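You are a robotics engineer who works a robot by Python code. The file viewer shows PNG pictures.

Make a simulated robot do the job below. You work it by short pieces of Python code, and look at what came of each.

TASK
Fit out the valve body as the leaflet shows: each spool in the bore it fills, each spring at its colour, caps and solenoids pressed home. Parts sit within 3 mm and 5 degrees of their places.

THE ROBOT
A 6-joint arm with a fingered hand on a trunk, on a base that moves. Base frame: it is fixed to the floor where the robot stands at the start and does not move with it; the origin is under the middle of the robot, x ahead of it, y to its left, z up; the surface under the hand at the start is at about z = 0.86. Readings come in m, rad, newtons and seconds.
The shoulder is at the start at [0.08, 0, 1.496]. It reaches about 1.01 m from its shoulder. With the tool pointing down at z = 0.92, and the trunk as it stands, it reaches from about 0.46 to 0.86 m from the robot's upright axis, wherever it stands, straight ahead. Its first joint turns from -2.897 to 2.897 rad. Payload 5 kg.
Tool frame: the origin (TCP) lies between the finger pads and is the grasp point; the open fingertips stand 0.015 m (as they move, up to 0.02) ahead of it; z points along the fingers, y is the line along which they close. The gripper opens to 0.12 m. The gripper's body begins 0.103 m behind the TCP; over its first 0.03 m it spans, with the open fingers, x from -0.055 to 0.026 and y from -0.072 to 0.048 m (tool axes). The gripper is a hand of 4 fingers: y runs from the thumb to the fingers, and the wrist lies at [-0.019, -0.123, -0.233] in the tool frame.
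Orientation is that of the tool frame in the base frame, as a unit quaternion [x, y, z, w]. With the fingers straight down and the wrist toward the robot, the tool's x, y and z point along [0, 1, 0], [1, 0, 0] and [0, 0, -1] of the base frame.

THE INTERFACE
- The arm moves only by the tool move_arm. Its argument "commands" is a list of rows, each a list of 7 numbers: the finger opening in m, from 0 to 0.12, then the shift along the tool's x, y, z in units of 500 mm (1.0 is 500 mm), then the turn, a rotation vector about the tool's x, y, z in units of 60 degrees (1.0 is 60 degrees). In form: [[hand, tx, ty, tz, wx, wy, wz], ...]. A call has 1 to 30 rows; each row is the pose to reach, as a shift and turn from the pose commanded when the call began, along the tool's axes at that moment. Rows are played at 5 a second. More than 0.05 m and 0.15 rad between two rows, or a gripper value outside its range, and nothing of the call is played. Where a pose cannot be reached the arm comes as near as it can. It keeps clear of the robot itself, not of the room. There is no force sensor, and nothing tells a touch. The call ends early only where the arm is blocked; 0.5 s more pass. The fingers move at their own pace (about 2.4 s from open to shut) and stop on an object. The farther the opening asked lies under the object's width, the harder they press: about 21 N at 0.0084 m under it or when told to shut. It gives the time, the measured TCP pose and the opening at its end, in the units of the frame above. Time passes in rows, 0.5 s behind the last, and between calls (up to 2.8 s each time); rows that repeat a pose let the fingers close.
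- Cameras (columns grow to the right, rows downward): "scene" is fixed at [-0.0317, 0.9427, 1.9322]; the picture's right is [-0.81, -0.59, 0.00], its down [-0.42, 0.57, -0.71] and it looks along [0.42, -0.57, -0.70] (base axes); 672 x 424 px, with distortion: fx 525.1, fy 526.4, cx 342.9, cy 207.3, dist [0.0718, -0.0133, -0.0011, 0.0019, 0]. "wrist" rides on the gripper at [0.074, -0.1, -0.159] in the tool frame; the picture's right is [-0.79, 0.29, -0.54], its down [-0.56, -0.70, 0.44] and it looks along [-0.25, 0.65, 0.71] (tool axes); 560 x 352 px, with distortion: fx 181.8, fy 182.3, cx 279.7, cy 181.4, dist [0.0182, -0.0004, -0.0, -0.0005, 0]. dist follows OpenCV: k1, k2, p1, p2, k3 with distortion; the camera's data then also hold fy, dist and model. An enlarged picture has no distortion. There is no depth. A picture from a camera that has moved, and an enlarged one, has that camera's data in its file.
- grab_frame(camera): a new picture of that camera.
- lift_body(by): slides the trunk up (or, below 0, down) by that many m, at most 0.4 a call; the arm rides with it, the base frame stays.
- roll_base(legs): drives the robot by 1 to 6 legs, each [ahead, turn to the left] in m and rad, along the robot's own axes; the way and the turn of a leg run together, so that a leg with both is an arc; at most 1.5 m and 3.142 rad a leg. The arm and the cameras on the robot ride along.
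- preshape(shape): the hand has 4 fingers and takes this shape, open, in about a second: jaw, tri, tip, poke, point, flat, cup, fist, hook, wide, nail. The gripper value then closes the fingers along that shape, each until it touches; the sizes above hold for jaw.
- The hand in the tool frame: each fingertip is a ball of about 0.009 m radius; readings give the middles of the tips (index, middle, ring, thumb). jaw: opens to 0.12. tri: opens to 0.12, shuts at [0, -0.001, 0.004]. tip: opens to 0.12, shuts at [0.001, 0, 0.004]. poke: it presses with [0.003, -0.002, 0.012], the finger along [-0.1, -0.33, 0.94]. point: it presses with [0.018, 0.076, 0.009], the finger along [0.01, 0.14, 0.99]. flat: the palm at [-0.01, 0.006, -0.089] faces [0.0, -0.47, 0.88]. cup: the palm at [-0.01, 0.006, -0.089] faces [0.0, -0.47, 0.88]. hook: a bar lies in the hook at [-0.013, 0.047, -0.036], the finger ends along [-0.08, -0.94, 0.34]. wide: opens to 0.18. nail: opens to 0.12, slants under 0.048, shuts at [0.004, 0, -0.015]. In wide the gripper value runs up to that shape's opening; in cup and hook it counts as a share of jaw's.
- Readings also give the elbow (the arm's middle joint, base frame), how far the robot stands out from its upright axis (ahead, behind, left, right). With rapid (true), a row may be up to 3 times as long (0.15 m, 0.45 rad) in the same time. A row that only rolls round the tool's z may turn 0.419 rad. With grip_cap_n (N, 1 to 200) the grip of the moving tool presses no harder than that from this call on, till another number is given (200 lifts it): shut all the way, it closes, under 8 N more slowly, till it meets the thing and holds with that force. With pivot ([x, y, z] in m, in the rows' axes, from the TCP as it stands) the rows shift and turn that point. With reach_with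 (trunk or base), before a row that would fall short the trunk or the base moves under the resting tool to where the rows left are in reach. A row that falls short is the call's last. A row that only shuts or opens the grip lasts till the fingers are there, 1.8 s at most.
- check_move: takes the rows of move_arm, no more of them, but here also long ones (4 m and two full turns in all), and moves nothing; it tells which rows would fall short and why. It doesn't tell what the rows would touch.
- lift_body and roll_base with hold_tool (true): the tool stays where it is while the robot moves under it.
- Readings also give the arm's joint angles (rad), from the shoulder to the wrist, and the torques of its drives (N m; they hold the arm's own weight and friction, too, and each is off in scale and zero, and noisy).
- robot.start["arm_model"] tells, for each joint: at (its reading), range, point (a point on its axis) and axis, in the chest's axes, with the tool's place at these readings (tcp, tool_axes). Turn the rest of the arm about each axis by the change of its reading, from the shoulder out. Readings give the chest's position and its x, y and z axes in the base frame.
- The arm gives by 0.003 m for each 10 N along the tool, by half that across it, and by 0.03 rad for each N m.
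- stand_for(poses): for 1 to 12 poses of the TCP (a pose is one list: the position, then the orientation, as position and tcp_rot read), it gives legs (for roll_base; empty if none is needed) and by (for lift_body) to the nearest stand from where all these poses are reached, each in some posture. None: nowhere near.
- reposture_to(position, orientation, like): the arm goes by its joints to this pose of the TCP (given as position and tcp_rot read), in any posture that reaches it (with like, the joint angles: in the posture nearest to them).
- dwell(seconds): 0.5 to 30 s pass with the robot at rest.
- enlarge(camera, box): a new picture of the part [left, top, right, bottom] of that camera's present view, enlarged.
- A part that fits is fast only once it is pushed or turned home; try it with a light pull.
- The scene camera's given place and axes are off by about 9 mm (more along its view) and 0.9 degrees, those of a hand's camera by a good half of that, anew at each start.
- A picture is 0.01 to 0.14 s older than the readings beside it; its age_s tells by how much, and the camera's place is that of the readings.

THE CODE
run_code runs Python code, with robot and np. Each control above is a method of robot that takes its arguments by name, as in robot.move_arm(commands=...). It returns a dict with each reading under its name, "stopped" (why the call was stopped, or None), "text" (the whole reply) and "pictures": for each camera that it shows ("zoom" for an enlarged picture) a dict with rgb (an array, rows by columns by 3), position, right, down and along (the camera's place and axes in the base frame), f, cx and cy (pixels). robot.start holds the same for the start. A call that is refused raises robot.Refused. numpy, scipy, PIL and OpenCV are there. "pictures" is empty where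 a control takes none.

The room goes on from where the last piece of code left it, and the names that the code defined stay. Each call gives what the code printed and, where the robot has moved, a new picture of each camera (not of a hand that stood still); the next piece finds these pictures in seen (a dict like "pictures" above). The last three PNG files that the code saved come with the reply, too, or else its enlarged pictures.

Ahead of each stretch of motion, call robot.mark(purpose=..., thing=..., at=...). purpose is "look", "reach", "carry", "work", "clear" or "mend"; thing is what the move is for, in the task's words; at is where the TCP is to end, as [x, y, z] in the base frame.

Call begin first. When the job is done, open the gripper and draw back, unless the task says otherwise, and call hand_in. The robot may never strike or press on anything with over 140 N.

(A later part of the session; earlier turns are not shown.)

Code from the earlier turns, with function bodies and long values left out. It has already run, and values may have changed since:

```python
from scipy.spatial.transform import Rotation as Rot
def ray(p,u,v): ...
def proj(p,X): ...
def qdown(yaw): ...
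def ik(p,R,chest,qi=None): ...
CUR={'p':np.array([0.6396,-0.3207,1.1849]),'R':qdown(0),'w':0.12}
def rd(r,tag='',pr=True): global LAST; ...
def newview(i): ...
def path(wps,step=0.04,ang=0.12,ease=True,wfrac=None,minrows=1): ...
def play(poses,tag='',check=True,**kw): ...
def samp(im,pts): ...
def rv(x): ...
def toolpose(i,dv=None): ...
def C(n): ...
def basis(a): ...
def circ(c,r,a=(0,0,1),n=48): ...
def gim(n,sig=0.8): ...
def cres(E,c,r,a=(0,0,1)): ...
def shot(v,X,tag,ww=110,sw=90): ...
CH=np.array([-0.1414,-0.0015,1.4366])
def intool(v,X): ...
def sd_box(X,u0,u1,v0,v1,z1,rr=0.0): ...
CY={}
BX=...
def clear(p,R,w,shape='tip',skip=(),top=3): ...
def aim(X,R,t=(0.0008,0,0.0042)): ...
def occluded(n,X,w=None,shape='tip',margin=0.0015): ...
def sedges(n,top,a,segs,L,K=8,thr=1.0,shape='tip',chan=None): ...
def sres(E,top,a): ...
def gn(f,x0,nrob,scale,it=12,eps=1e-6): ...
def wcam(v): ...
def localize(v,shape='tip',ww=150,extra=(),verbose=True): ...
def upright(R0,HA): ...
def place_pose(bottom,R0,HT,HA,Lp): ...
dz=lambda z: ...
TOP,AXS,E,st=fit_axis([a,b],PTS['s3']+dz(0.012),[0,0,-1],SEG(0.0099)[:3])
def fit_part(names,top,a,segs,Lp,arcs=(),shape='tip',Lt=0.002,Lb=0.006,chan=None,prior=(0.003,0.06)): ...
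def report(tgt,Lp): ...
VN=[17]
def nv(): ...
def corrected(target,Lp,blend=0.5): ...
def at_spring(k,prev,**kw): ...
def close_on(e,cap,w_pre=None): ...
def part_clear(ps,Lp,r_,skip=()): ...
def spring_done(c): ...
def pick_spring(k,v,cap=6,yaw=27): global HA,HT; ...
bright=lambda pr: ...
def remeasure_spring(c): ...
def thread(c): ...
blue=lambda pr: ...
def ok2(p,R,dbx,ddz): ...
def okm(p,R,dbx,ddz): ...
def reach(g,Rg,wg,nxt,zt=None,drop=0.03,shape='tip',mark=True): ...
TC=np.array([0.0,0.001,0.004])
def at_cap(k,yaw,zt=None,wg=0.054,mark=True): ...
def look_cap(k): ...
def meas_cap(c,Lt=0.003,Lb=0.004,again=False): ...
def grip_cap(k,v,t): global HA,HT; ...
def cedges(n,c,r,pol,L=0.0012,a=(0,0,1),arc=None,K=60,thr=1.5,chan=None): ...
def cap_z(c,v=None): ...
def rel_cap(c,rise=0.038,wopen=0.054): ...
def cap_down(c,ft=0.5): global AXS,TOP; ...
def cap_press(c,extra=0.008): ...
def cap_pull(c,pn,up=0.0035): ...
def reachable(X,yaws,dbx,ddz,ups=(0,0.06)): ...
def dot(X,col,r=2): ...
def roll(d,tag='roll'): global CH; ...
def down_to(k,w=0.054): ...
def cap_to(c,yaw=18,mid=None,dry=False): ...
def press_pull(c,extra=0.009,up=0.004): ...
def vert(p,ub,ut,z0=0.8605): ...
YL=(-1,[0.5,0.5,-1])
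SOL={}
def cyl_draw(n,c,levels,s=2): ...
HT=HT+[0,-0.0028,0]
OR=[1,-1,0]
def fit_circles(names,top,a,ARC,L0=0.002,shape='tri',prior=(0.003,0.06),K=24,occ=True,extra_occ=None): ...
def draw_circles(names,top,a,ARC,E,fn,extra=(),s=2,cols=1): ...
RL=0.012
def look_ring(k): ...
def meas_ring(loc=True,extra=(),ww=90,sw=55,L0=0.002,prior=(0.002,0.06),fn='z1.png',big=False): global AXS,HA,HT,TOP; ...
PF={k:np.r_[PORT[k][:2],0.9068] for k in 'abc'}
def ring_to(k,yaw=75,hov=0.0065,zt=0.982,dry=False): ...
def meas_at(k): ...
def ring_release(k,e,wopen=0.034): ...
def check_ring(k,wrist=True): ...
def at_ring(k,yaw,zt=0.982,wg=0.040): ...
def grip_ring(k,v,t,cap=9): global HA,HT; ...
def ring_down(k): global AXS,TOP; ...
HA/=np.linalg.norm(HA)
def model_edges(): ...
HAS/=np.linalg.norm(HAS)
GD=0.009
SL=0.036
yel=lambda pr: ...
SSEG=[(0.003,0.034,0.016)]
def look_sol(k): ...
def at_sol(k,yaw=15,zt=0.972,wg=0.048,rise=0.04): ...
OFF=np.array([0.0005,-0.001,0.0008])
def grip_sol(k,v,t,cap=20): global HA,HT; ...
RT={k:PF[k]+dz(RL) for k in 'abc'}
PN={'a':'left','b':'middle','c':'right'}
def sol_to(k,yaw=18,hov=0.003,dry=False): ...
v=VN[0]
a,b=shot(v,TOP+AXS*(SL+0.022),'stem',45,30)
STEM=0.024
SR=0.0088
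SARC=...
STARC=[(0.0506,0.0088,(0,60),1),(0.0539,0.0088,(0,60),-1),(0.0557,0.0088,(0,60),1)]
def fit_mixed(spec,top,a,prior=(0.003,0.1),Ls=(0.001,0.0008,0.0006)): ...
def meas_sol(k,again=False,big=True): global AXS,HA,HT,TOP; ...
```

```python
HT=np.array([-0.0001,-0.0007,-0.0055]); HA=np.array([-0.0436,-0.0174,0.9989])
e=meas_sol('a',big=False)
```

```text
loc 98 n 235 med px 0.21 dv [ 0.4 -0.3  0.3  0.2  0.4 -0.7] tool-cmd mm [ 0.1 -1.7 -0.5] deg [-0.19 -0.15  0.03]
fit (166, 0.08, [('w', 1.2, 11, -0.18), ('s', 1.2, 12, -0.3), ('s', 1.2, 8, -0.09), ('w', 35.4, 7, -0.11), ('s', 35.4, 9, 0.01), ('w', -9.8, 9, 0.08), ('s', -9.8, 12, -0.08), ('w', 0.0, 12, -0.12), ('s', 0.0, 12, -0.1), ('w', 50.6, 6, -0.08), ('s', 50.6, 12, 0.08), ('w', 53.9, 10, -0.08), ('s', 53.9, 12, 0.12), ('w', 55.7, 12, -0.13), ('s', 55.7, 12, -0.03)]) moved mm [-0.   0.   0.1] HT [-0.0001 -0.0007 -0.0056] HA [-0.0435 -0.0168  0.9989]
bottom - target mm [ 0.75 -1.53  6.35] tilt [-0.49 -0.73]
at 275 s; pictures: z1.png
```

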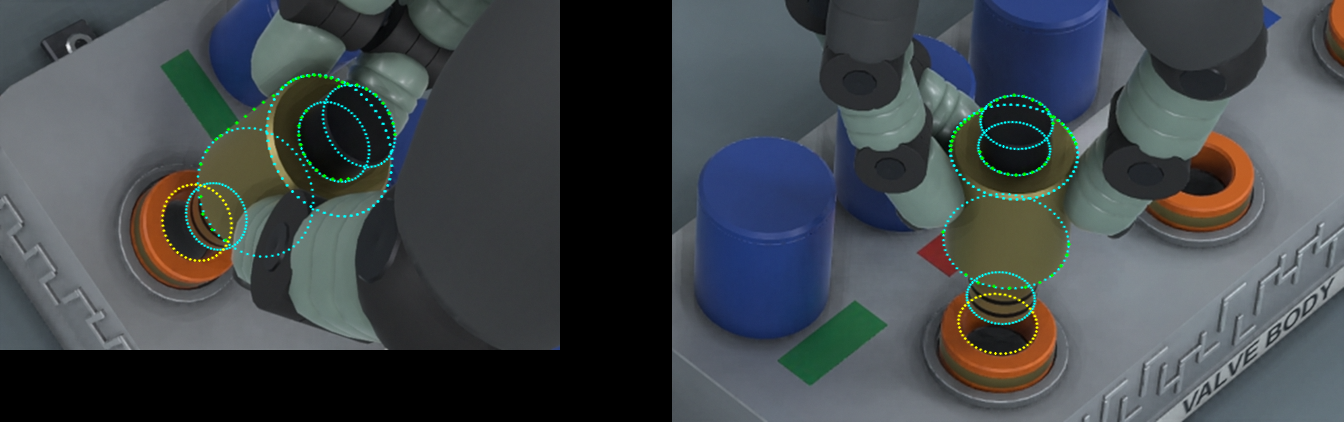

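```python
OFF=np.array([0.0003,-0.0014,-0.0002])
def sol_in(k,depth=0.008,off=(0,0,0)):
    h=(TOP+AXS*(SL+STEM)-RT[k])[2]
    p1,Rn=corrected(RT[k]+off,SL+STEM)
    zs=([min(0.003,h-0.001)] if h>0.002 else [])+[0.0,-depth*0.45,-depth]
    r=play([(p1+dz(z),Rn,0) for z in zs],'in '+k); print(r['fingertips'],r['joint torques'])
    return meas_sol(k)
e=sol_in('a',off=(-0.0001,0.00005,0))
```

```text
in a t 276.1 rows 4 cmd [0.3836 0.1732 0.9656] read-cmd mm [ 0.8 -0.6  0.5] rot deg [-0.18  0.17  0.06] w 0.0209 stop None
[[0.0123, 0.0171, 0.0053], [-0.0108, 0.0195, 0.0042], [-0.0332, -0.0049, -0.0773], [0.0006, -0.0223, 0.003]] [-2.15, 13.06, -0.24, 9.4, 0.37, 1.48, 0.08]
loc 99 n 235 med px 0.21 dv [ 0.4 -0.1  0.2  0.5  0.4 -0.4] tool-cmd mm [ 0.6 -1.1  0.8] deg [-0.18  0.21  0.03]
fit (113, 0.09, [('w', 1.2, 12, -0.11), ('s', 1.2, 12, -0.26), ('s', 1.2, 7, -0.23), ('w', 35.4, 4, 0.05), ('s', 35.4, 6, -0.12), ('w', -9.8, 10, 0.11), ('s', -9.8, 12, -0.03), ('w', 0.0, 12, -0.2), ('s', 0.0, 12, -0.04), ('w', 50.6, 4, -0.36), ('s', 50.6, 12, 0.04)]) moved mm [-0.2  0.2  0.1] HT [ 0.0002 -0.0008 -0.0056] HA [-0.0433 -0.021   0.9988]
bottom - target mm [-0.42  0.6  -6.8 ] tilt [-0.59 -0.05]
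at 276 s; pictures: scene, wrist, z1.png
```

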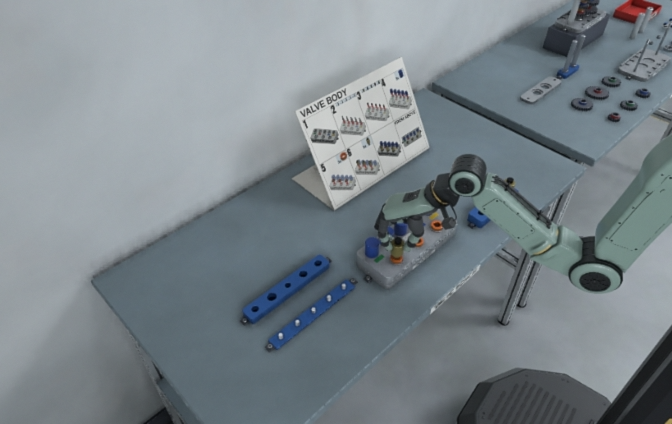

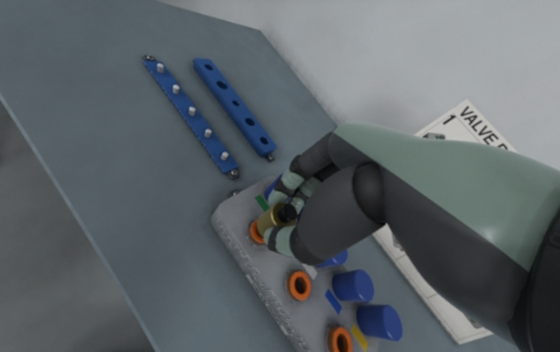

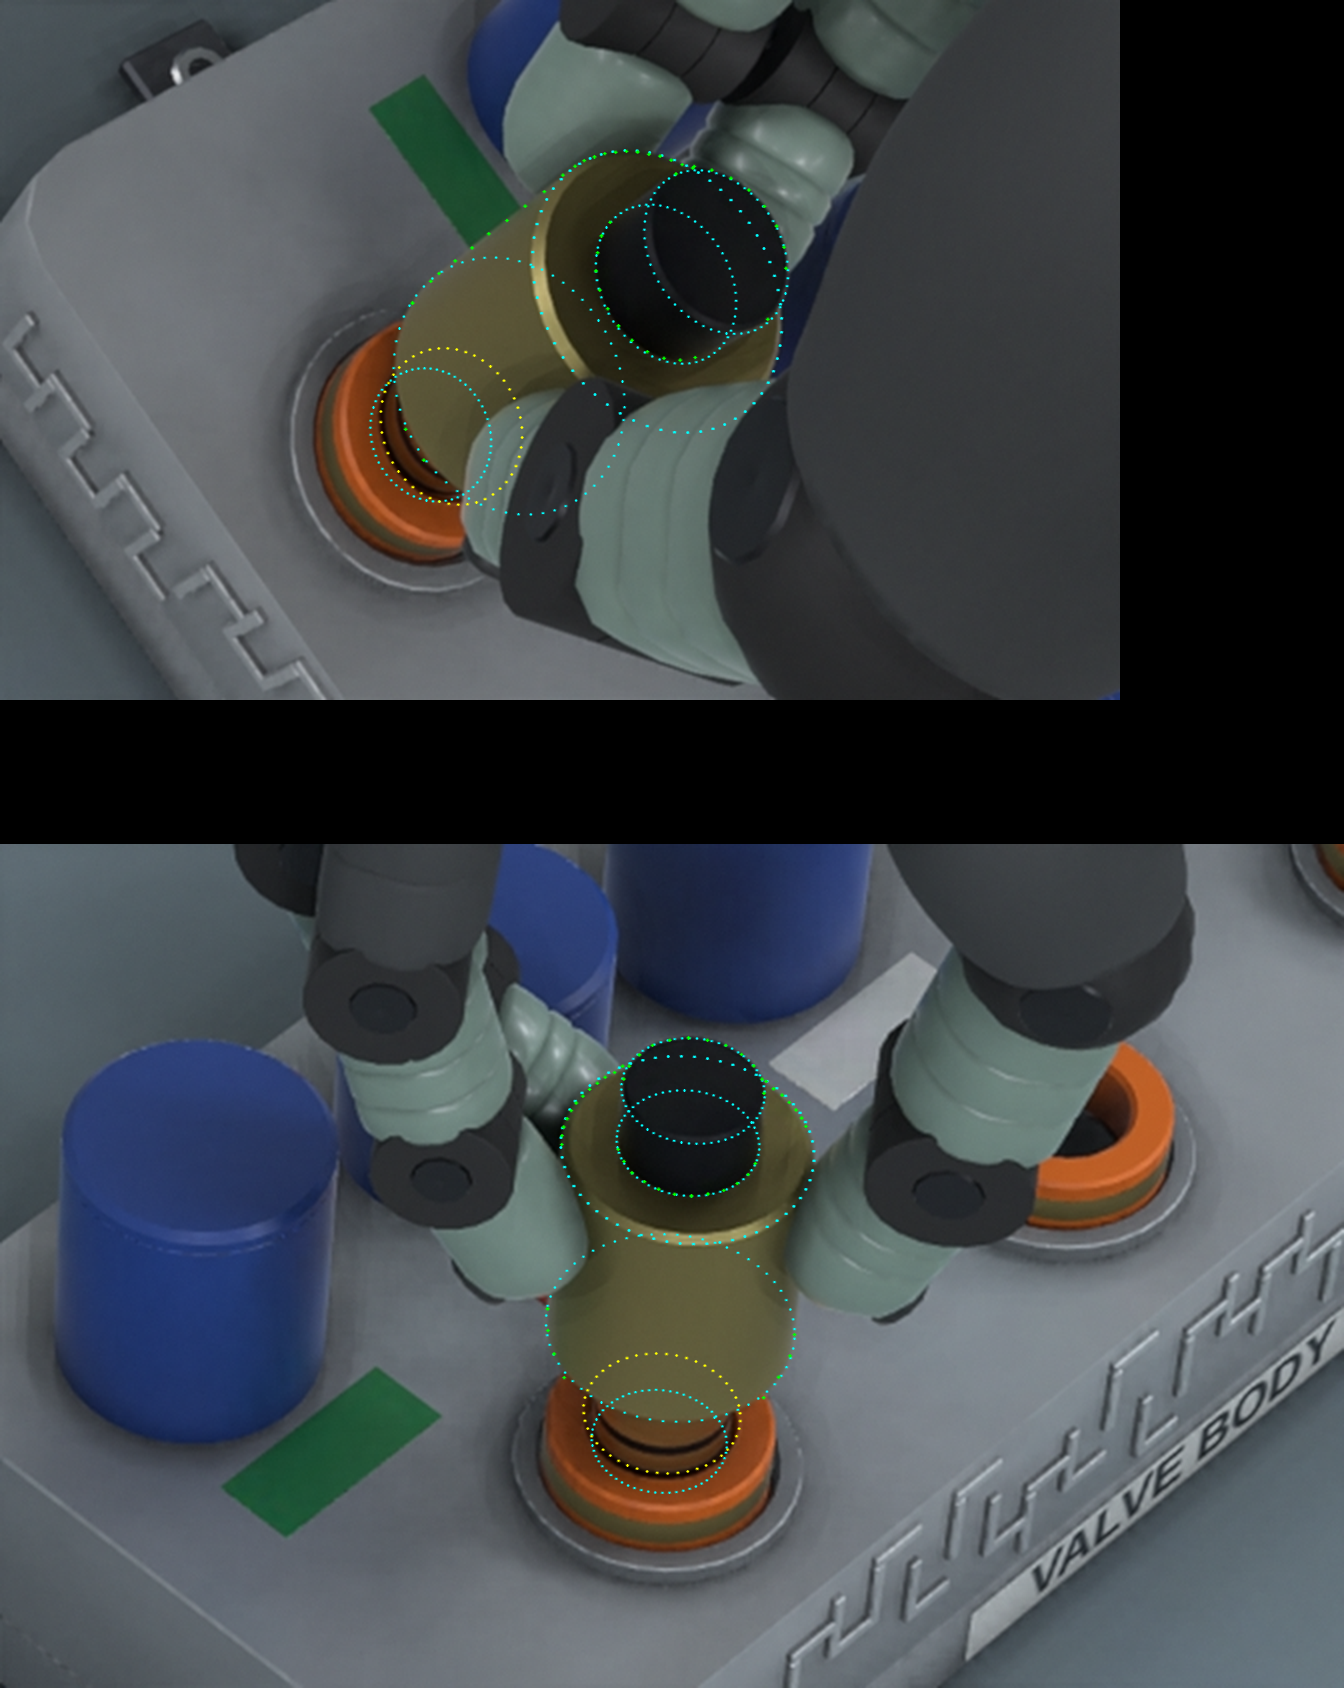

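```python
def sol_down(k,gap=0.0):
    global AXS,TOP
    bot=TOP+AXS*(SL+STEM); a=0.5*AXS+0.5*np.array([0,0,-1.]); a/=np.linalg.norm(a); AXS=a; TOP=bot-a*(SL+STEM); h=(bot-RT[k])[2]
    p1,Rn=corrected(RT[k],SL+STEM,blend=0.3)
    zs=[z for z in(-0.010,-0.013,-0.017,-0.021) if z<h-0.001]+[-STEM+gap]
    r=play([(p1+dz(z),Rn,0) for z in zs],'down '+k); print(r['fingertips'],r['joint torques'])
    return meas_sol(k)
t0=np.array(LAST['joint torques'])
e=sol_down('a')
```

```text
down a t 277.4 rows 5 cmd [0.3838 0.1727 0.9487] read-cmd mm [1.2 0.6 0.4] rot deg [-0.07  0.08  0.21] w 0.0209 stop None
[[0.0123, 0.0171, 0.0053], [-0.0108, 0.0195, 0.0042], [-0.0332, -0.0049, -0.0773], [0.0005, -0.0243, 0.0023]] [-1.94, 13.53, -0.55, 9.88, 0.47, 1.74, 0.07]
loc 100 n 196 med px 0.24 dv [-0.2 -1.   0.1  0.9  0.6 -1.3] tool-cmd mm [ 0.7 -0.9  0.5] deg [0.03 0.11 0.09]
fit (46, 0.12, [('s', 1.2, 3, 0.45), ('s', 1.2, 3, 0.29), ('w', 35.4, 8, -0.07), ('s', 35.4, 6, -0.0), ('w', -9.8, 3, 0.06), ('w', 0.0, 5, -0.06), ('s', 0.0, 6, 0.09)]) moved mm [-1.  -0.  -2.6] HT [ 0.0003 -0.0019 -0.003 ] HA [-0.0623 -0.0021  0.9981]
bottom - target mm [  0.68  -0.28 -26.59] tilt [ 1.18 -0.51]
at 277 s; pictures: scene, wrist, z1.png
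```

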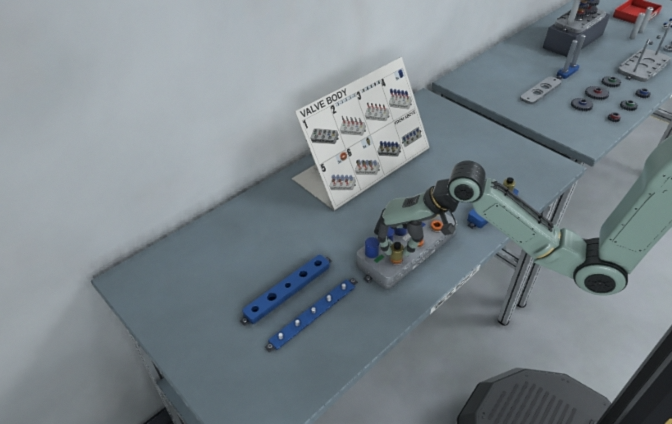

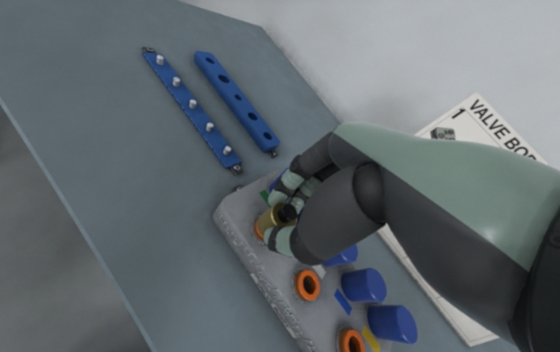

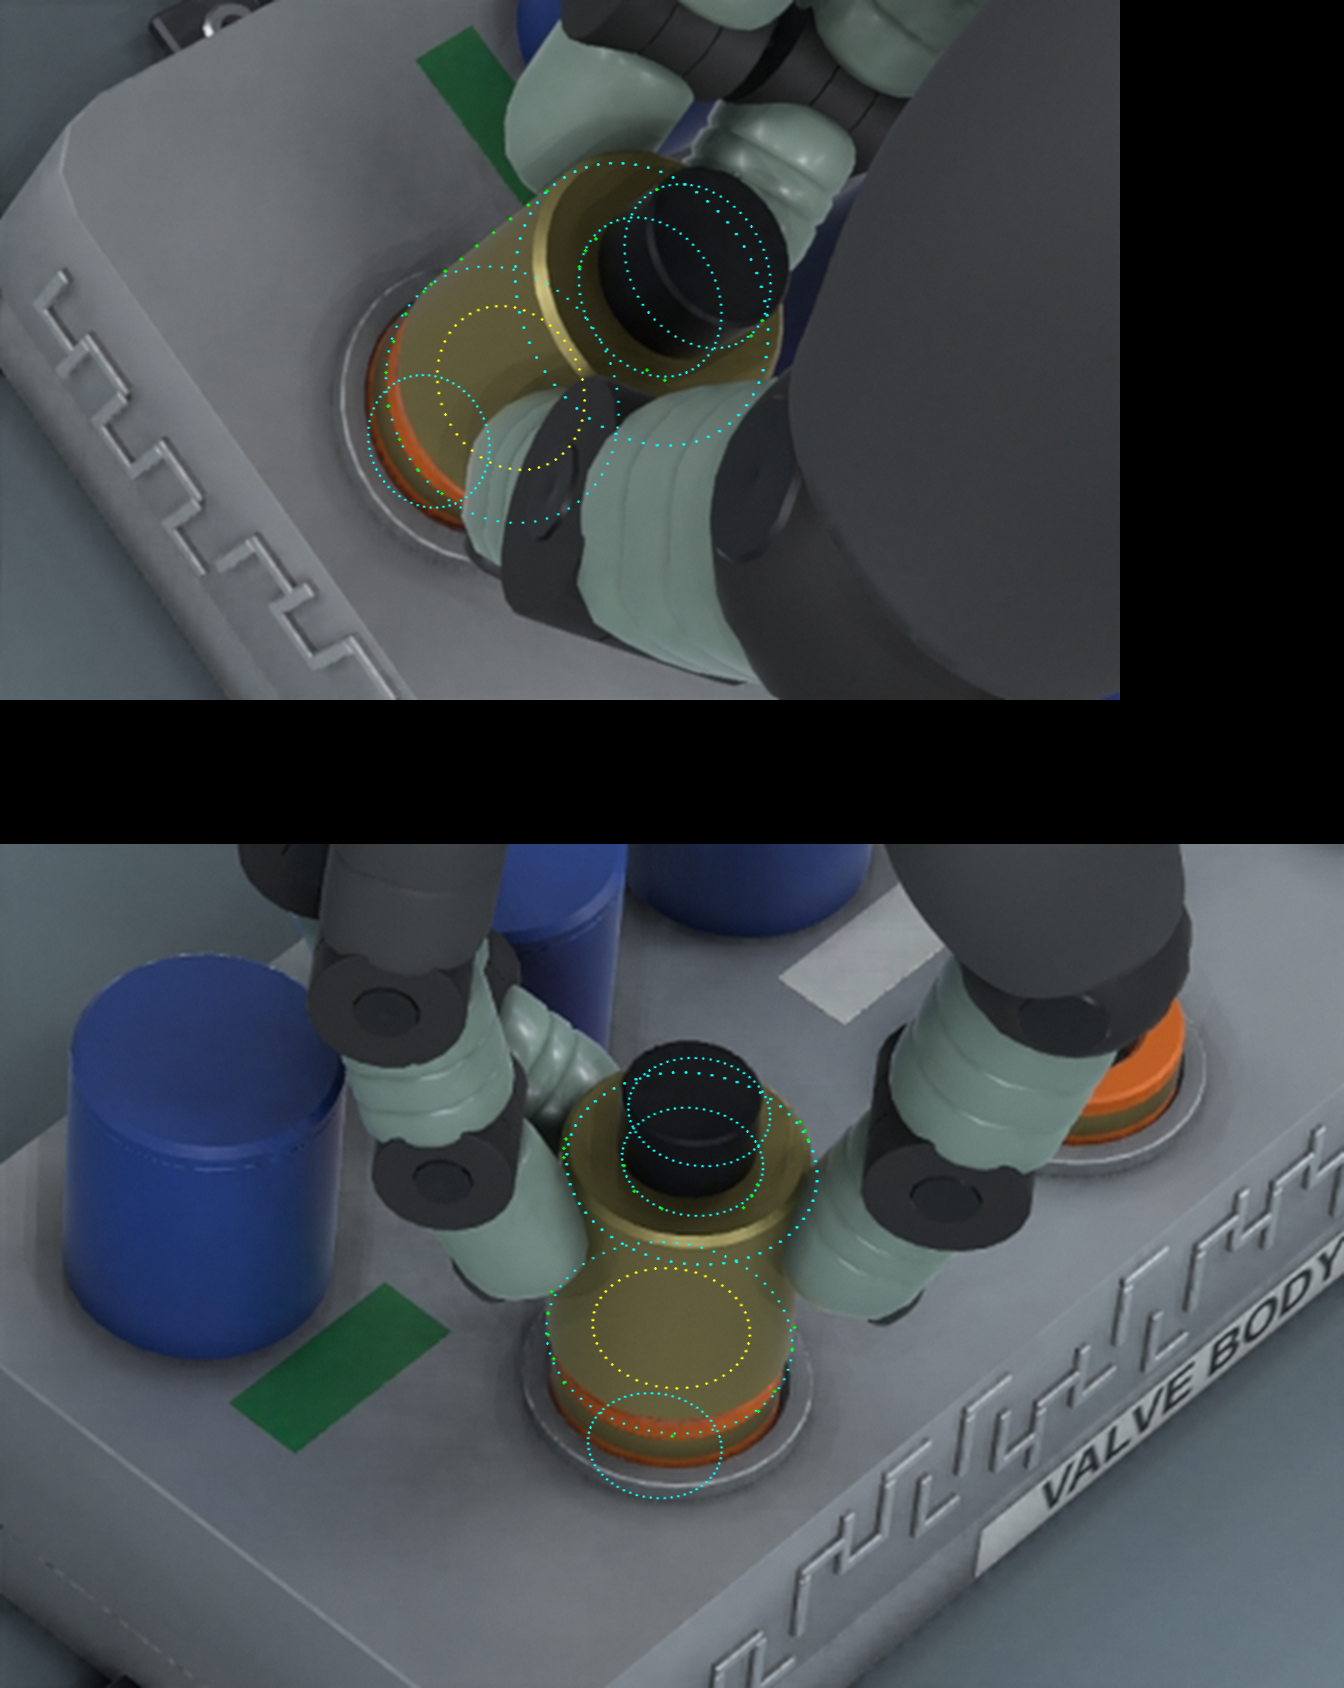

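```python
SARC2=[SARC[0],SARC[1],(0.0354,0.016,(0,55),(1,OR)),SARC[3],SARC[4]]
def meas_seat(k,wrist=True,init=None,fn='z1.png',big=False):
    global HT,HA,TOP,AXS
    v=nv(); newview(v)
    if wrist: localize(v,'tri')
    tp,tR=toolpose(v); t0_,a0=(tp+tR@HT,tR@HA) if init is None else init
    a,b=shot(v,t0_+a0*0.018,'h',110 if wrist else 0,55); nm=[a,b] if wrist else [b]
    t,aa,E,st=fit_circles(nm,t0_,a0,SARC2[3:],L0=0.003,prior=(0.003,0.004),K=16)
    TOP,AXS,E,st=fit_mixed([(nm,SARC2)],t,aa,prior=(0.003,0.05))
    if init is None: HT=tR.T@(TOP-tp); HA=tR.T@AXS
    print('sol',k,'fit',st[:2],'body bottom - ring top mm',((TOP+AXS*SL-RT[k])*1000).round(2),'top z',round(TOP[2],5),'tilt',np.degrees(AXS[:2]).round(1),'HT',HT)
    draw_circles(nm,TOP,AXS,SARC2,E,fn,s=2 if big else 1,cols=1 if big else 2); return TOP+AXS*SL-RT[k]
HT=np.array([0.0002,-0.0008,-0.0056]); HA=np.array([-0.0433,-0.021,0.9988])
e=meas_seat('a',big=True)
```

```text
loc 101 n 195 med px 0.23 dv [-0.2 -1.   0.1  0.9  0.6 -1.3] tool-cmd mm [ 0.7 -1.   0.5] deg [0.03 0.11 0.09]
sol a fit (108, 0.09) body bottom - ring top mm [ 0.37  0.   -0.23] top z 0.95457 tilt [-0.6 -0.4] HT [ 0.0001 -0.0006 -0.0054]
at 277 s; pictures: z1.png
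```

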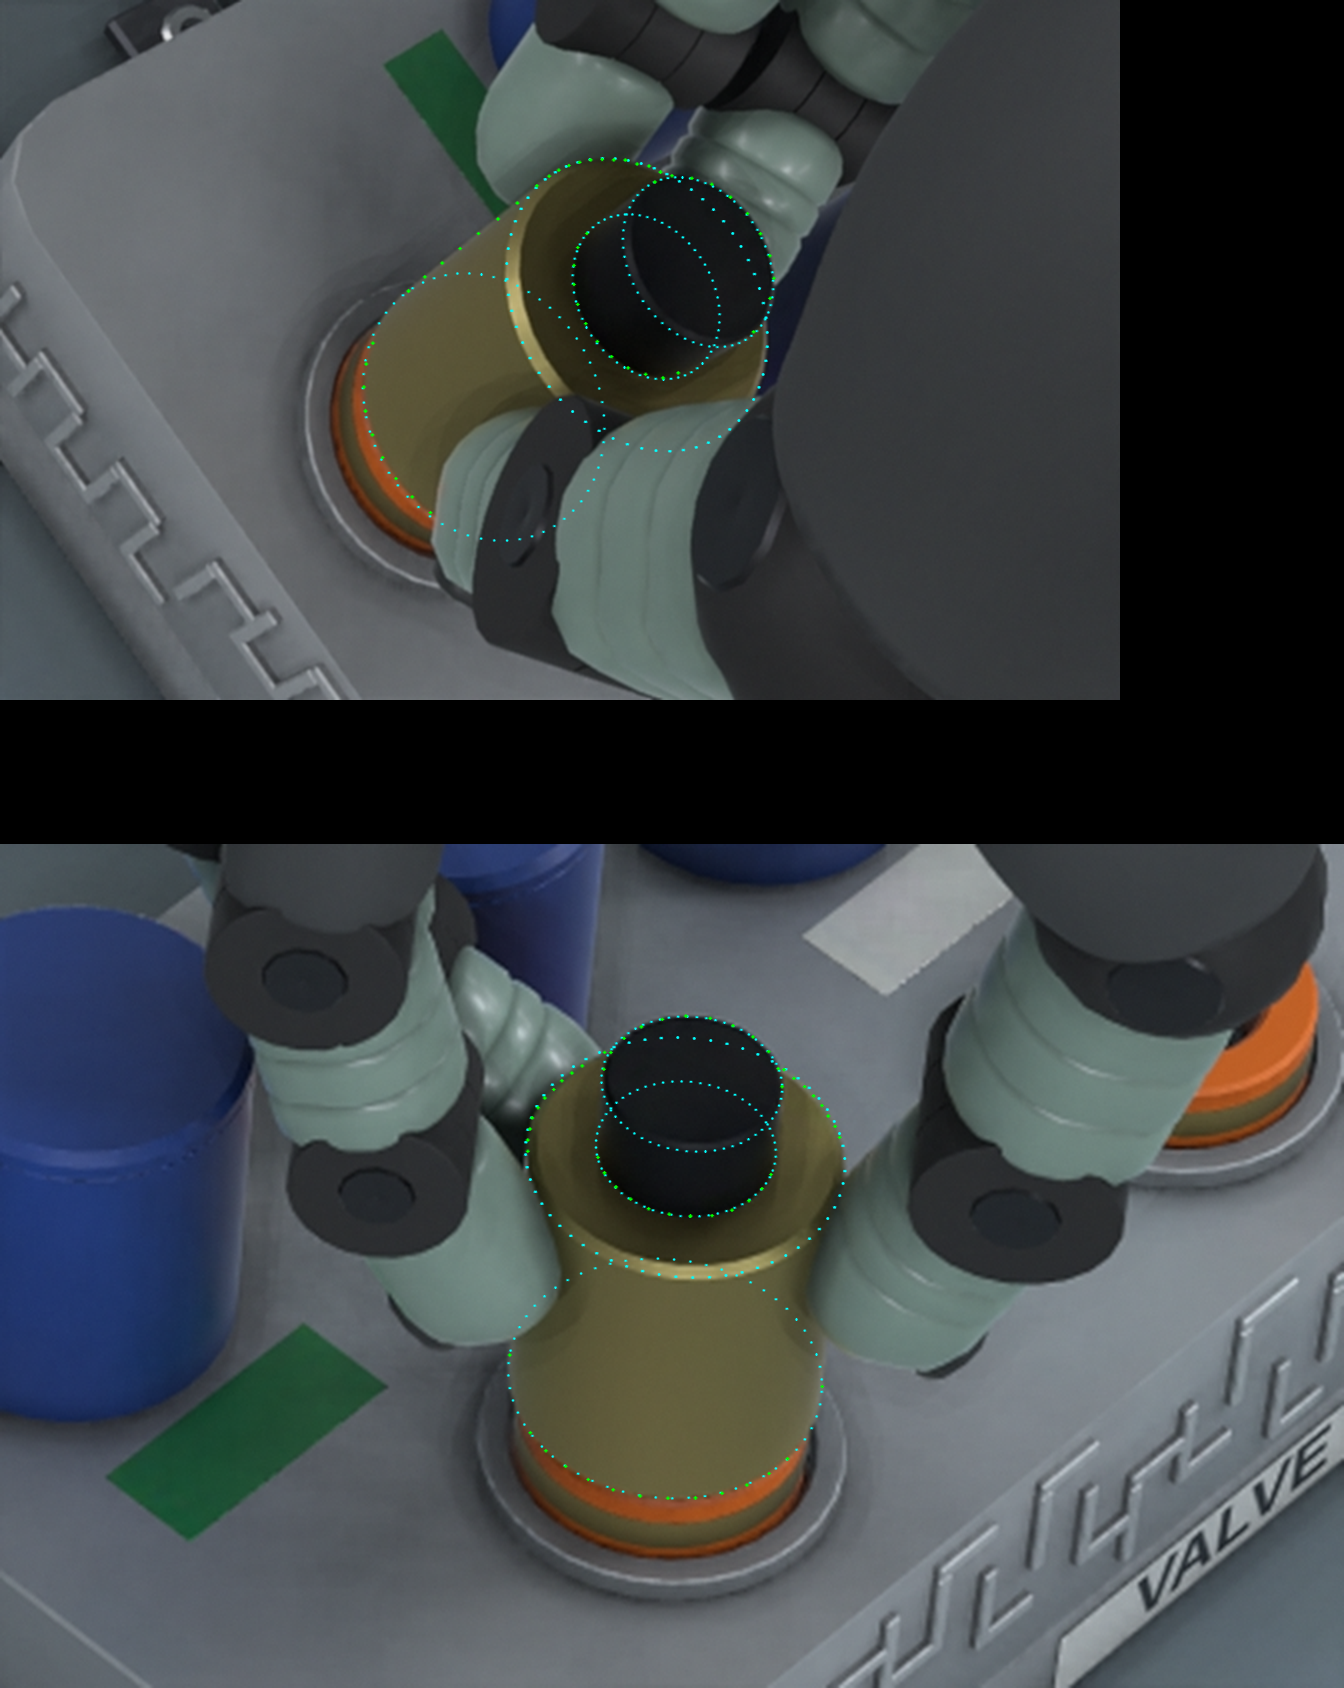

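```python
def sol_press(k,e,extra=0.011):
    p0=CUR['p'].copy(); R=CUR['R']; pn=p0-dz(max(e[2]+0.0003,0))
    robot.mark(purpose='work',thing='press the solenoid home',at=pn.tolist())
    r=play([(pn-dz(a),R,0) for a in(extra*0.55,extra,extra)],'press '+k,grip_cap_n=30); print(r['fingertips'],np.array(r['joint torques'])-t0)
    return pn,meas_seat(k)
t0=np.array(LAST['joint torques']); zfree=toolpose(VN[0])[0][2]-CUR['p'][2]
pn,e=sol_press('a',e); print(toolpose(VN[0])[0],zfree,pn)
```

```text
press a t 278.2 rows 3 cmd [0.3838 0.1727 0.9376] read-cmd mm [-0.8  0.2 10.7] rot deg [ 0.24 -0.28  0.05] w 0.021 stop None
[[0.0123, 0.0171, 0.0053], [-0.0116, 0.0178, 0.004], [-0.0332, -0.0049, -0.0773], [0.0005, -0.0243, 0.0023]] [ 0.61 -6.67  0.33 -8.25 -0.58 -1.7  -0.22]
loc 102 n 197 med px 0.23 dv [ 1.1 -0.6 -0.1  0.4  0.5 -0. ] tool-cmd mm [ 0.7 -0.9 10. ] deg [ 0.26 -0.26  0.04]
sol a fit (108, 0.1) body bottom - ring top mm [ 0.38 -0.17 -0.78] top z 0.95402 tilt [-0. -0.] HT [-0.0002 -0.001  -0.0065]
[0.3845 0.1718 0.9476] 0.00047495373132855345 [0.3838 0.1727 0.9486]
at 278 s; pictures: scene, wrist, z1.png
```

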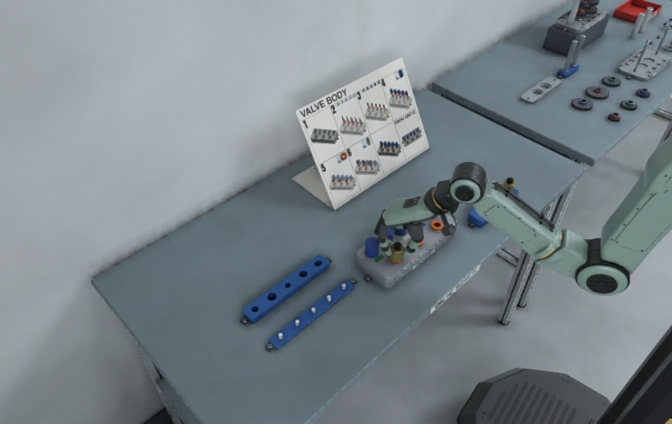

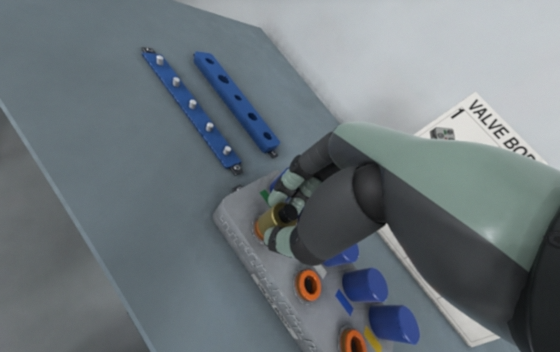

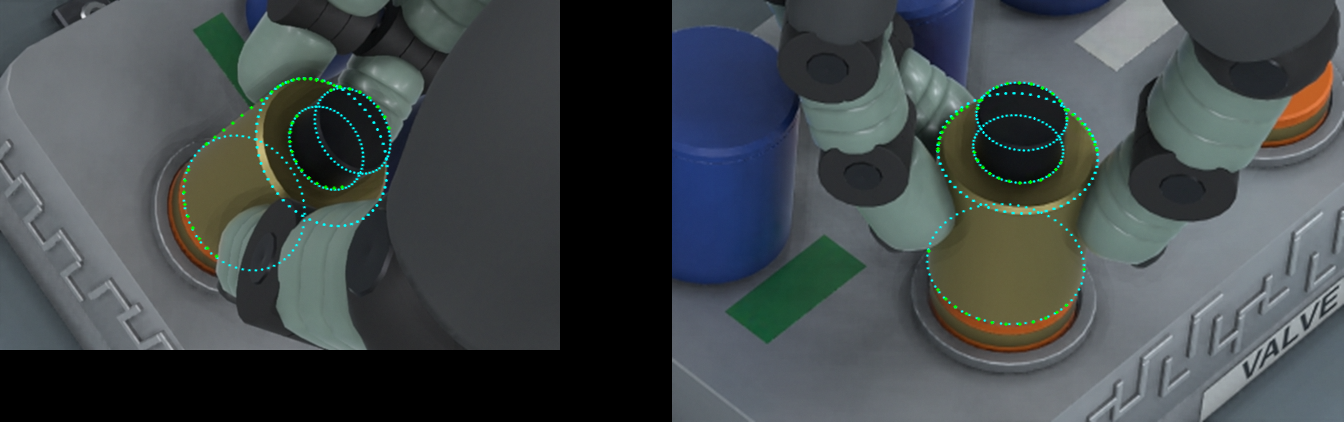

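```python
def sol_pull(k,up=0.0032):
    zt=toolpose(VN[0])[0][2]+0.001-zfree; xy=CUR['p'][:2].copy(); R=CUR['R']
    robot.mark(purpose='work',thing='try the solenoid with a light pull',at=[xy[0],xy[1],zt+0.001])
    r=play([(np.r_[xy,z],R,0) for z in(zt-0.001,zt+up)],'pull '+k); print(r['fingertips'],np.array(r['joint torques'])-t0)
    return meas_seat(k)
e=sol_pull('a')
```

```text
pull a t 278.8 rows 2 cmd [0.3838 0.1727 0.9513] read-cmd mm [-0.1  0.1 -2.2] rot deg [-0.03  0.33  0.13] w 0.0203 stop None
[[0.0123, 0.0171, 0.0053], [-0.0117, 0.0192, 0.0051], [-0.0332, -0.0049, -0.0773], [0.0005, -0.0243, 0.0023]] [0.01 2.74 0.6  2.6  0.16 0.28 0.11]
loc 103 n 197 med px 0.22 dv [ 0.4 -0.6 -0.3  0.8  0.5 -0.6] tool-cmd mm [ 0.3 -1.2 -2.2] deg [0.02 0.3  0.08]
sol a fit (105, 0.07) body bottom - ring top mm [ 0.14 -0.29 -0.49] top z 0.95431 tilt [-0.1  0. ] HT [-0.0002 -0.0008 -0.0052]
at 279 s; pictures: scene, wrist, z1.png
```

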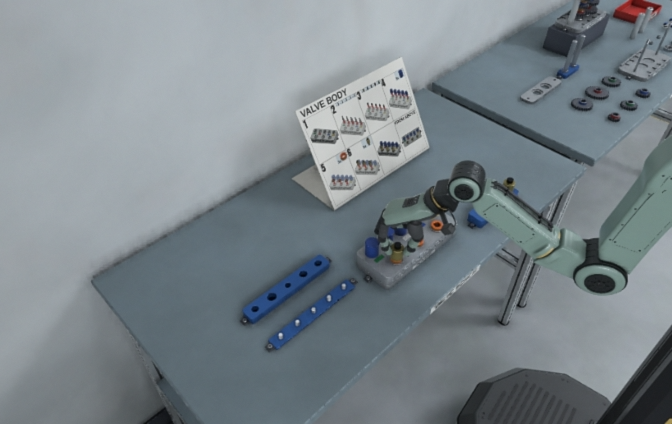

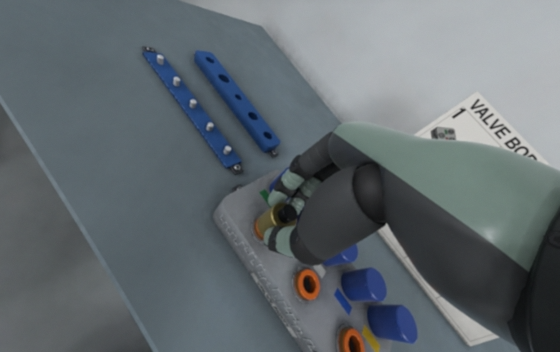

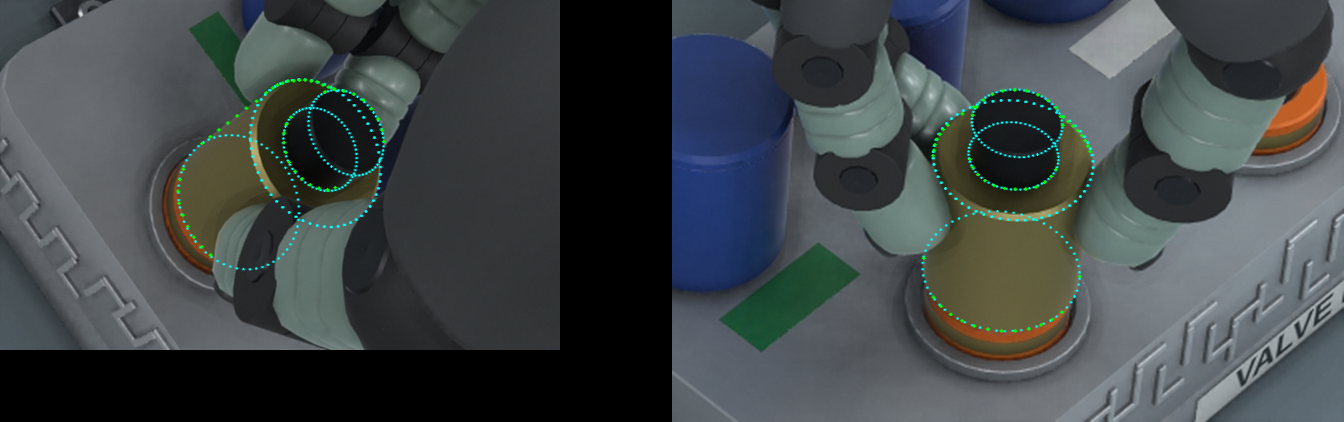

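```python
def sol_release(k,wopen=0.038):
    p0=CUR['p'].copy(); R0=CUR['R']; cl=clear(toolpose(VN[0])[0],R0,wopen,'tri',top=2); print(cl); assert cl[0][0]>1.5
    robot.mark(purpose='clear',thing='solenoid',at=(p0+dz(0.04)).tolist())
    play([(p0,R0,wopen)]+[(p0+dz(a),R0,wopen) for a in(0.008,0.022,0.04)],'release '+k)
    CY['sol'+k]=(PF[k],0.016,0.9545); CY['knob'+k]=(PF[k],0.009,0.9645)
def look_sol(k):
    T0=np.r_[SOL[k][:2],0.9257]
    v=nv(); newview(v); a,b=shot(v,T0-dz(0.012),'g',125,70)
    t,aa,E,st=fit_part([a],T0,[0,0,-1.],SSEG,SL,SARC,shape='tri',Lt=0.004,Lb=0.004,chan=yel,prior=(0.002,0.002))
    print(LAST['fingertips'],'top in tool by readings',intool(v,T0),'by picture',intool(v,t),st)
    draw_circles([a,b],t,aa,SARC,E,'z1.png',s=1,cols=2); return v,t
def at_sol(k,yaw=15,wg=0.048):
    R=upright(qdown(yaw),HAS); g=aim(np.r_[SOL[k][:2],0.9257-GD],R,TC)-OFF
    p0=CUR['p'].copy(); R0=CUR['R']; d=g-p0; d[2]=0; L=np.linalg.norm(d); d/=L
    def Rf(f): return R0@rv(f*Rot.from_matrix(R0.T@R).as_rotvec())
    a=p0+d*0.03+dz(0.006); b=g-d*0.035; b[2]=0.972; c=g-d*0.004; c[2]=g[2]+0.04
    ps=path([(a,Rf(0.1),wg,0.04),(b,R,wg,0.045),(c,R,wg,0.03),(g+dz(0.018),R,wg,0.022),(g,R,wg,0.012)])
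    cl=sorted([clear(p+OFF,R_,w,'tri',skip=('body',),top=1)[0] for p,R_,w in ps]); print(cl[:6]); assert cl[0][0]>3
    robot.mark(purpose='reach',thing='solenoid',at=g.tolist())
    play(ps,'at sol '+k); return look_sol(k)
sol_release('a')
OFF=np.array([0.0008,-0.0014,0.0009])
v,t=at_sol('2')
_=meas_seat('a',wrist=False,init=(RT['a']+dz(SL-0.0004),np.array([0,0,-1.])),fn='z2.png')
```

```text
[(4.0, 'middle', 'capg'), (4.9, 'index', 'capg')]
release a t 280.9 rows 4 cmd [0.3838 0.1727 0.9913] read-cmd mm [-0.5 -0.4  0.7] rot deg [0.03 0.01 0.05] w 0.0383 stop None
[(8.8, 'middle', 'sol2'), (8.8, 'middle', 'sol2'), (10.2, 'middle', 'sol2'), (19.8, 'thumb', 'knob2'), (22.2, 'index', 'knoba'), (26.8, 'thumb', 'knob2')]
at sol 2 t 284.0 rows 13 cmd [ 0.287  -0.1871  0.9198] read-cmd mm [ 0.9 -0.4  0.8] rot deg [ 0.12 -0.01  0.11] w 0.0461 stop None
[[0.0103, 0.0324, 0.005], [-0.0114, 0.0331, 0.0057], [-0.033, -0.0082, -0.066], [-0.0004, -0.0336, 0.003]] top in tool by readings [-0.0004  0.0016 -0.0044] by picture [-0.0017  0.0022 -0.0024] (14, 33, 0.05, [np.float64(2.78)])
sol a fit (73, 0.05) body bottom - ring top mm [ 1.69 -3.14 -4.78] top z 0.95002 tilt [-0.4  0.5] HT [-0.0002 -0.0008 -0.0052]
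at 284 s; pictures: scene, wrist, z1.png, z2.png
```

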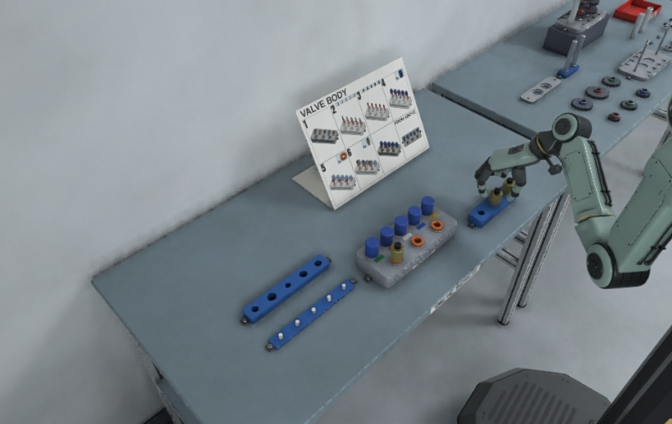

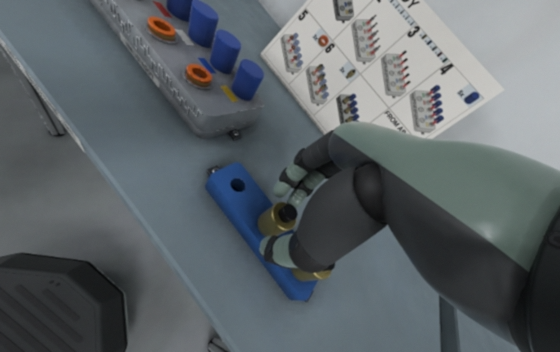

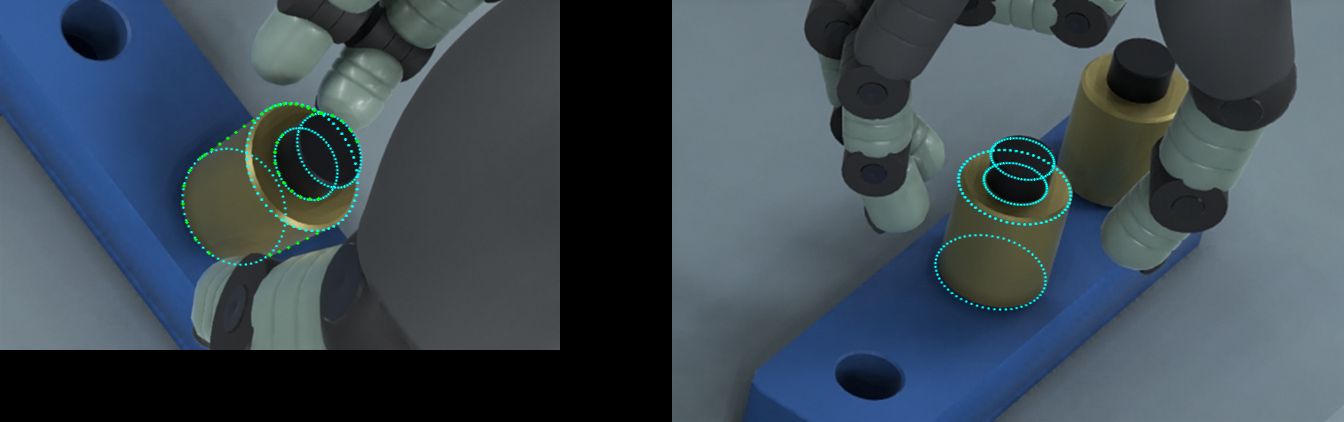

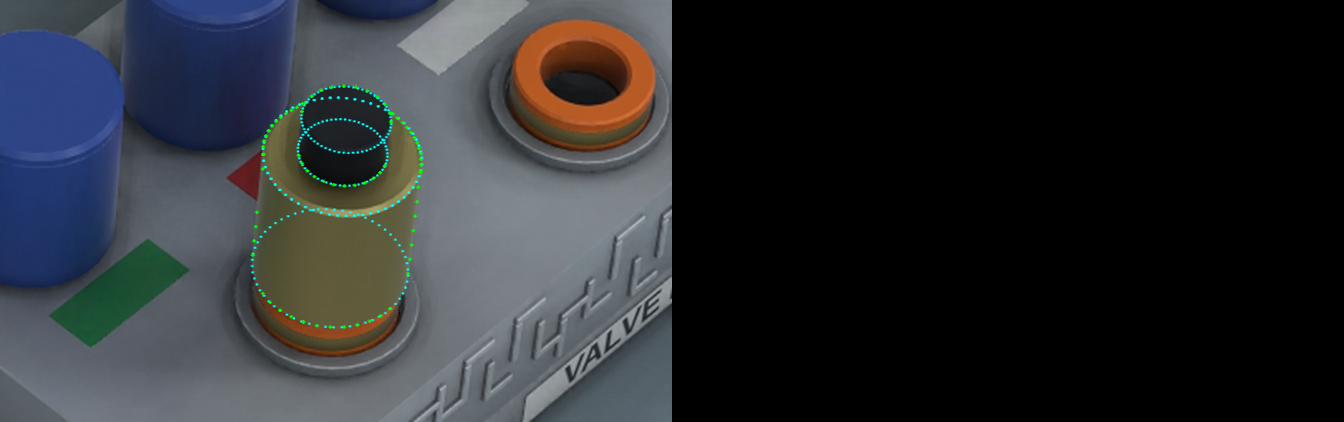

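```python
def grip_sol(k,v,t,cap=20):
    global HT,HA
    T0=np.r_[SOL[k][:2],0.9257]; o=wcam(v)['position']; u=(t-o)/np.linalg.norm(t-o); t=t+0.6*u*((T0-t)@u)
    want=np.array([0.0003,-0.0005,0.0042-GD]); e=intool(v,t)-want; e[2]=np.clip(e[2],-0.002,0.002)
    r=close_on(e,cap); print(r['joint torques']); assert r['width']>0.018
    v=nv(); newview(v); a,b=shot(v,T0-dz(0.012),'g',125,70)
    t,aa,E,st=fit_part([a,b],T0,[0,0,-1.],SSEG,SL,SARC,shape='tri',Lt=0.003,Lb=0.003,chan=yel,prior=(0.002,0.03))
    HT=intool(v,t); HA=toolpose(v)[1].T@aa; print('top',t,'tilt',np.degrees(aa[:2]).round(1),'HT',HT,'HA',HA,st)
    draw_circles([a,b],t,aa,SARC,E,'z2.png',s=1,cols=2); CY.pop('sol'+k); CY.pop('knob'+k)
grip_sol('2',v,t)
assert abs(HT[0])<0.002 and -0.008<HT[2]<-0.003
HT=np.array([0.0,-0.0008,HT[2]]); HA=np.array([-0.04,-0.015,1.0]); HA/=np.linalg.norm(HA)
OFF=np.array([0.0004,-0.0013,0.0003])
sol_to('b',yaw=38,hov=0.004,dry=True)
h,Rn=place_pose(RT['b']+dz(0.016),qdown(38),HT,HA,SL+STEM); print(ik(h,Rn,CH,LAST['joint angles']))
h,Rn=place_pose(RT['b']-dz(0.0255),qdown(38),HT,HA,SL+STEM); print(clear(h,Rn,0.021,'tri'),clear(h,Rn,0.038,'tri'))
```

```text
close t 285.8 rows 2 cmd [ 0.2893 -0.1879  0.9184] read-cmd mm [0.5 0.6 1.9] rot deg [ 0.12 -0.01  0.11] w 0.0206 stop None
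[[0.0109, 0.017, 0.0065], [-0.0112, 0.0188, 0.0043], [-0.0327, -0.008, -0.0705], [0.0008, -0.0244, 0.0049]]
[-0.88, 10.95, -0.19, 8.73, 0.92, 0.43, -0.03]
top [ 0.2882 -0.1884  0.9254] tilt [0.2 0.3] HT [-0.     -0.0016 -0.0049] HA [-0.0274 -0.0024  0.9996] (13, 73, 0.1, [np.float64(2.74), np.float64(2.69)])
[(16.0, 'ringc'), (31.0, 'capw'), (33.9, 'bossw'), (34.6, 'sol3')] [(24.0, 'capw'), (27.9, 'sol3'), (28.0, 'ringb'), (32.4, 'capb')] [(19.0, 'thumb', 'solrack'), (21.6, 'middle', 'capw')] body 0.007200000000000104
(array([ 0.0218,  0.0715,  0.    ,  2.1901,  0.4311, -1.7233, -0.4861]), np.float64(2.184554728743411e-11))
[(6.1, 'middle', 'capw'), (15.7, 'thumb', 'ringb'), (17.1, 'middle', 'ringb')] [(3.9, 'middle', 'capw'), (14.7, 'middle', 'capr'), (15.6, 'middle', 'springw')]
at 286 s; pictures: scene, wrist, z2.png
```

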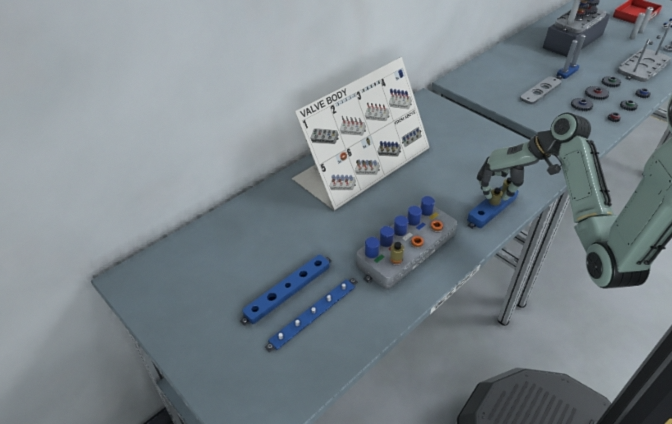

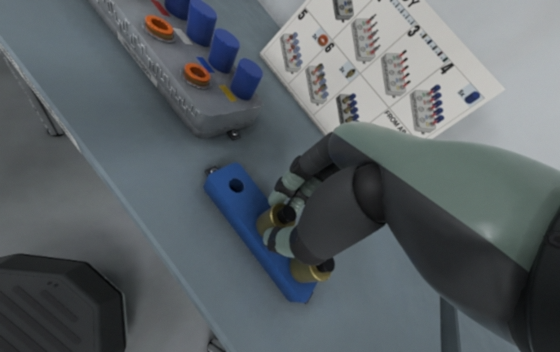

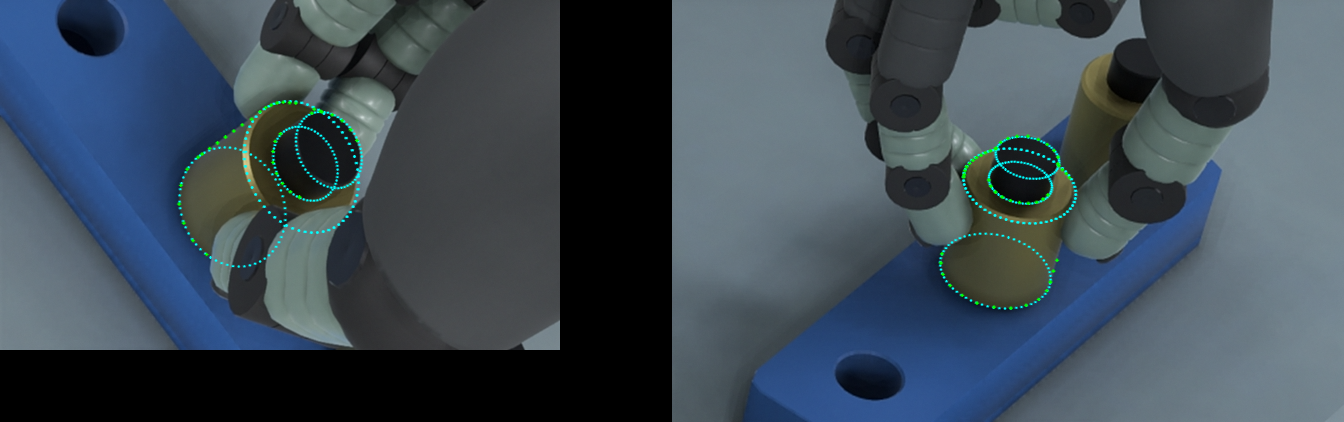

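```python
e=sol_to('b',yaw=38,hov=0.004)
```

```text
[(16.0, 'ringc'), (31.0, 'capw'), (33.9, 'bossw'), (34.6, 'sol3')] [(24.0, 'capw'), (27.9, 'sol3'), (28.0, 'ringb'), (32.4, 'capb')] [(19.0, 'thumb', 'solrack'), (21.6, 'middle', 'capw')] body 0.007200000000000104
hover b t 289.1 rows 14 cmd [0.3715 0.0942 0.9776] read-cmd mm [ 0.5 -0.9  2. ] rot deg [-0.19  0.    0.15] w 0.0198 stop None
[[0.0127, 0.0165, 0.0052], [-0.0119, 0.0192, 0.0046], [-0.0332, -0.0055, -0.0783], [0.0008, -0.0244, 0.0049]] [-0.98, 13.72, -0.15, 8.77, 0.93, 1.08, 0.12]
loc 107 n 165 med px 0.23 dv [ 0.6 -0.   0.4  0.   0.3 -0.2] tool-cmd mm [ 0.8 -1.3  2.1] deg [-0.2   0.01  0.12]
fit (161, 0.07, [('w', 1.2, 10, -0.21), ('s', 1.2, 12, -0.23), ('s', 1.2, 5, -0.37), ('w', 35.4, 5, -0.07), ('s', 35.4, 11, 0.02), ('w', -9.8, 10, 0.08), ('s', -9.8, 12, 0.03), ('w', 0.0, 10, -0.16), ('s', 0.0, 12, -0.06), ('w', 50.6, 4, -0.09), ('s', 50.6, 12, 0.08), ('w', 53.9, 10, -0.09), ('s', 53.9, 12, 0.11), ('w', 55.7, 12, -0.1), ('s', 55.7, 12, -0.04)]) moved mm [-0.  -0.6 -0.8] HT [-0.0005 -0.0012 -0.0041] HA [-0.0408 -0.0101  0.9991]
bottom - target mm [ 0.63 -0.57  5.01] tilt [ 0.24 -0.06]
at 289 s; pictures: scene, wrist, z1.png
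```

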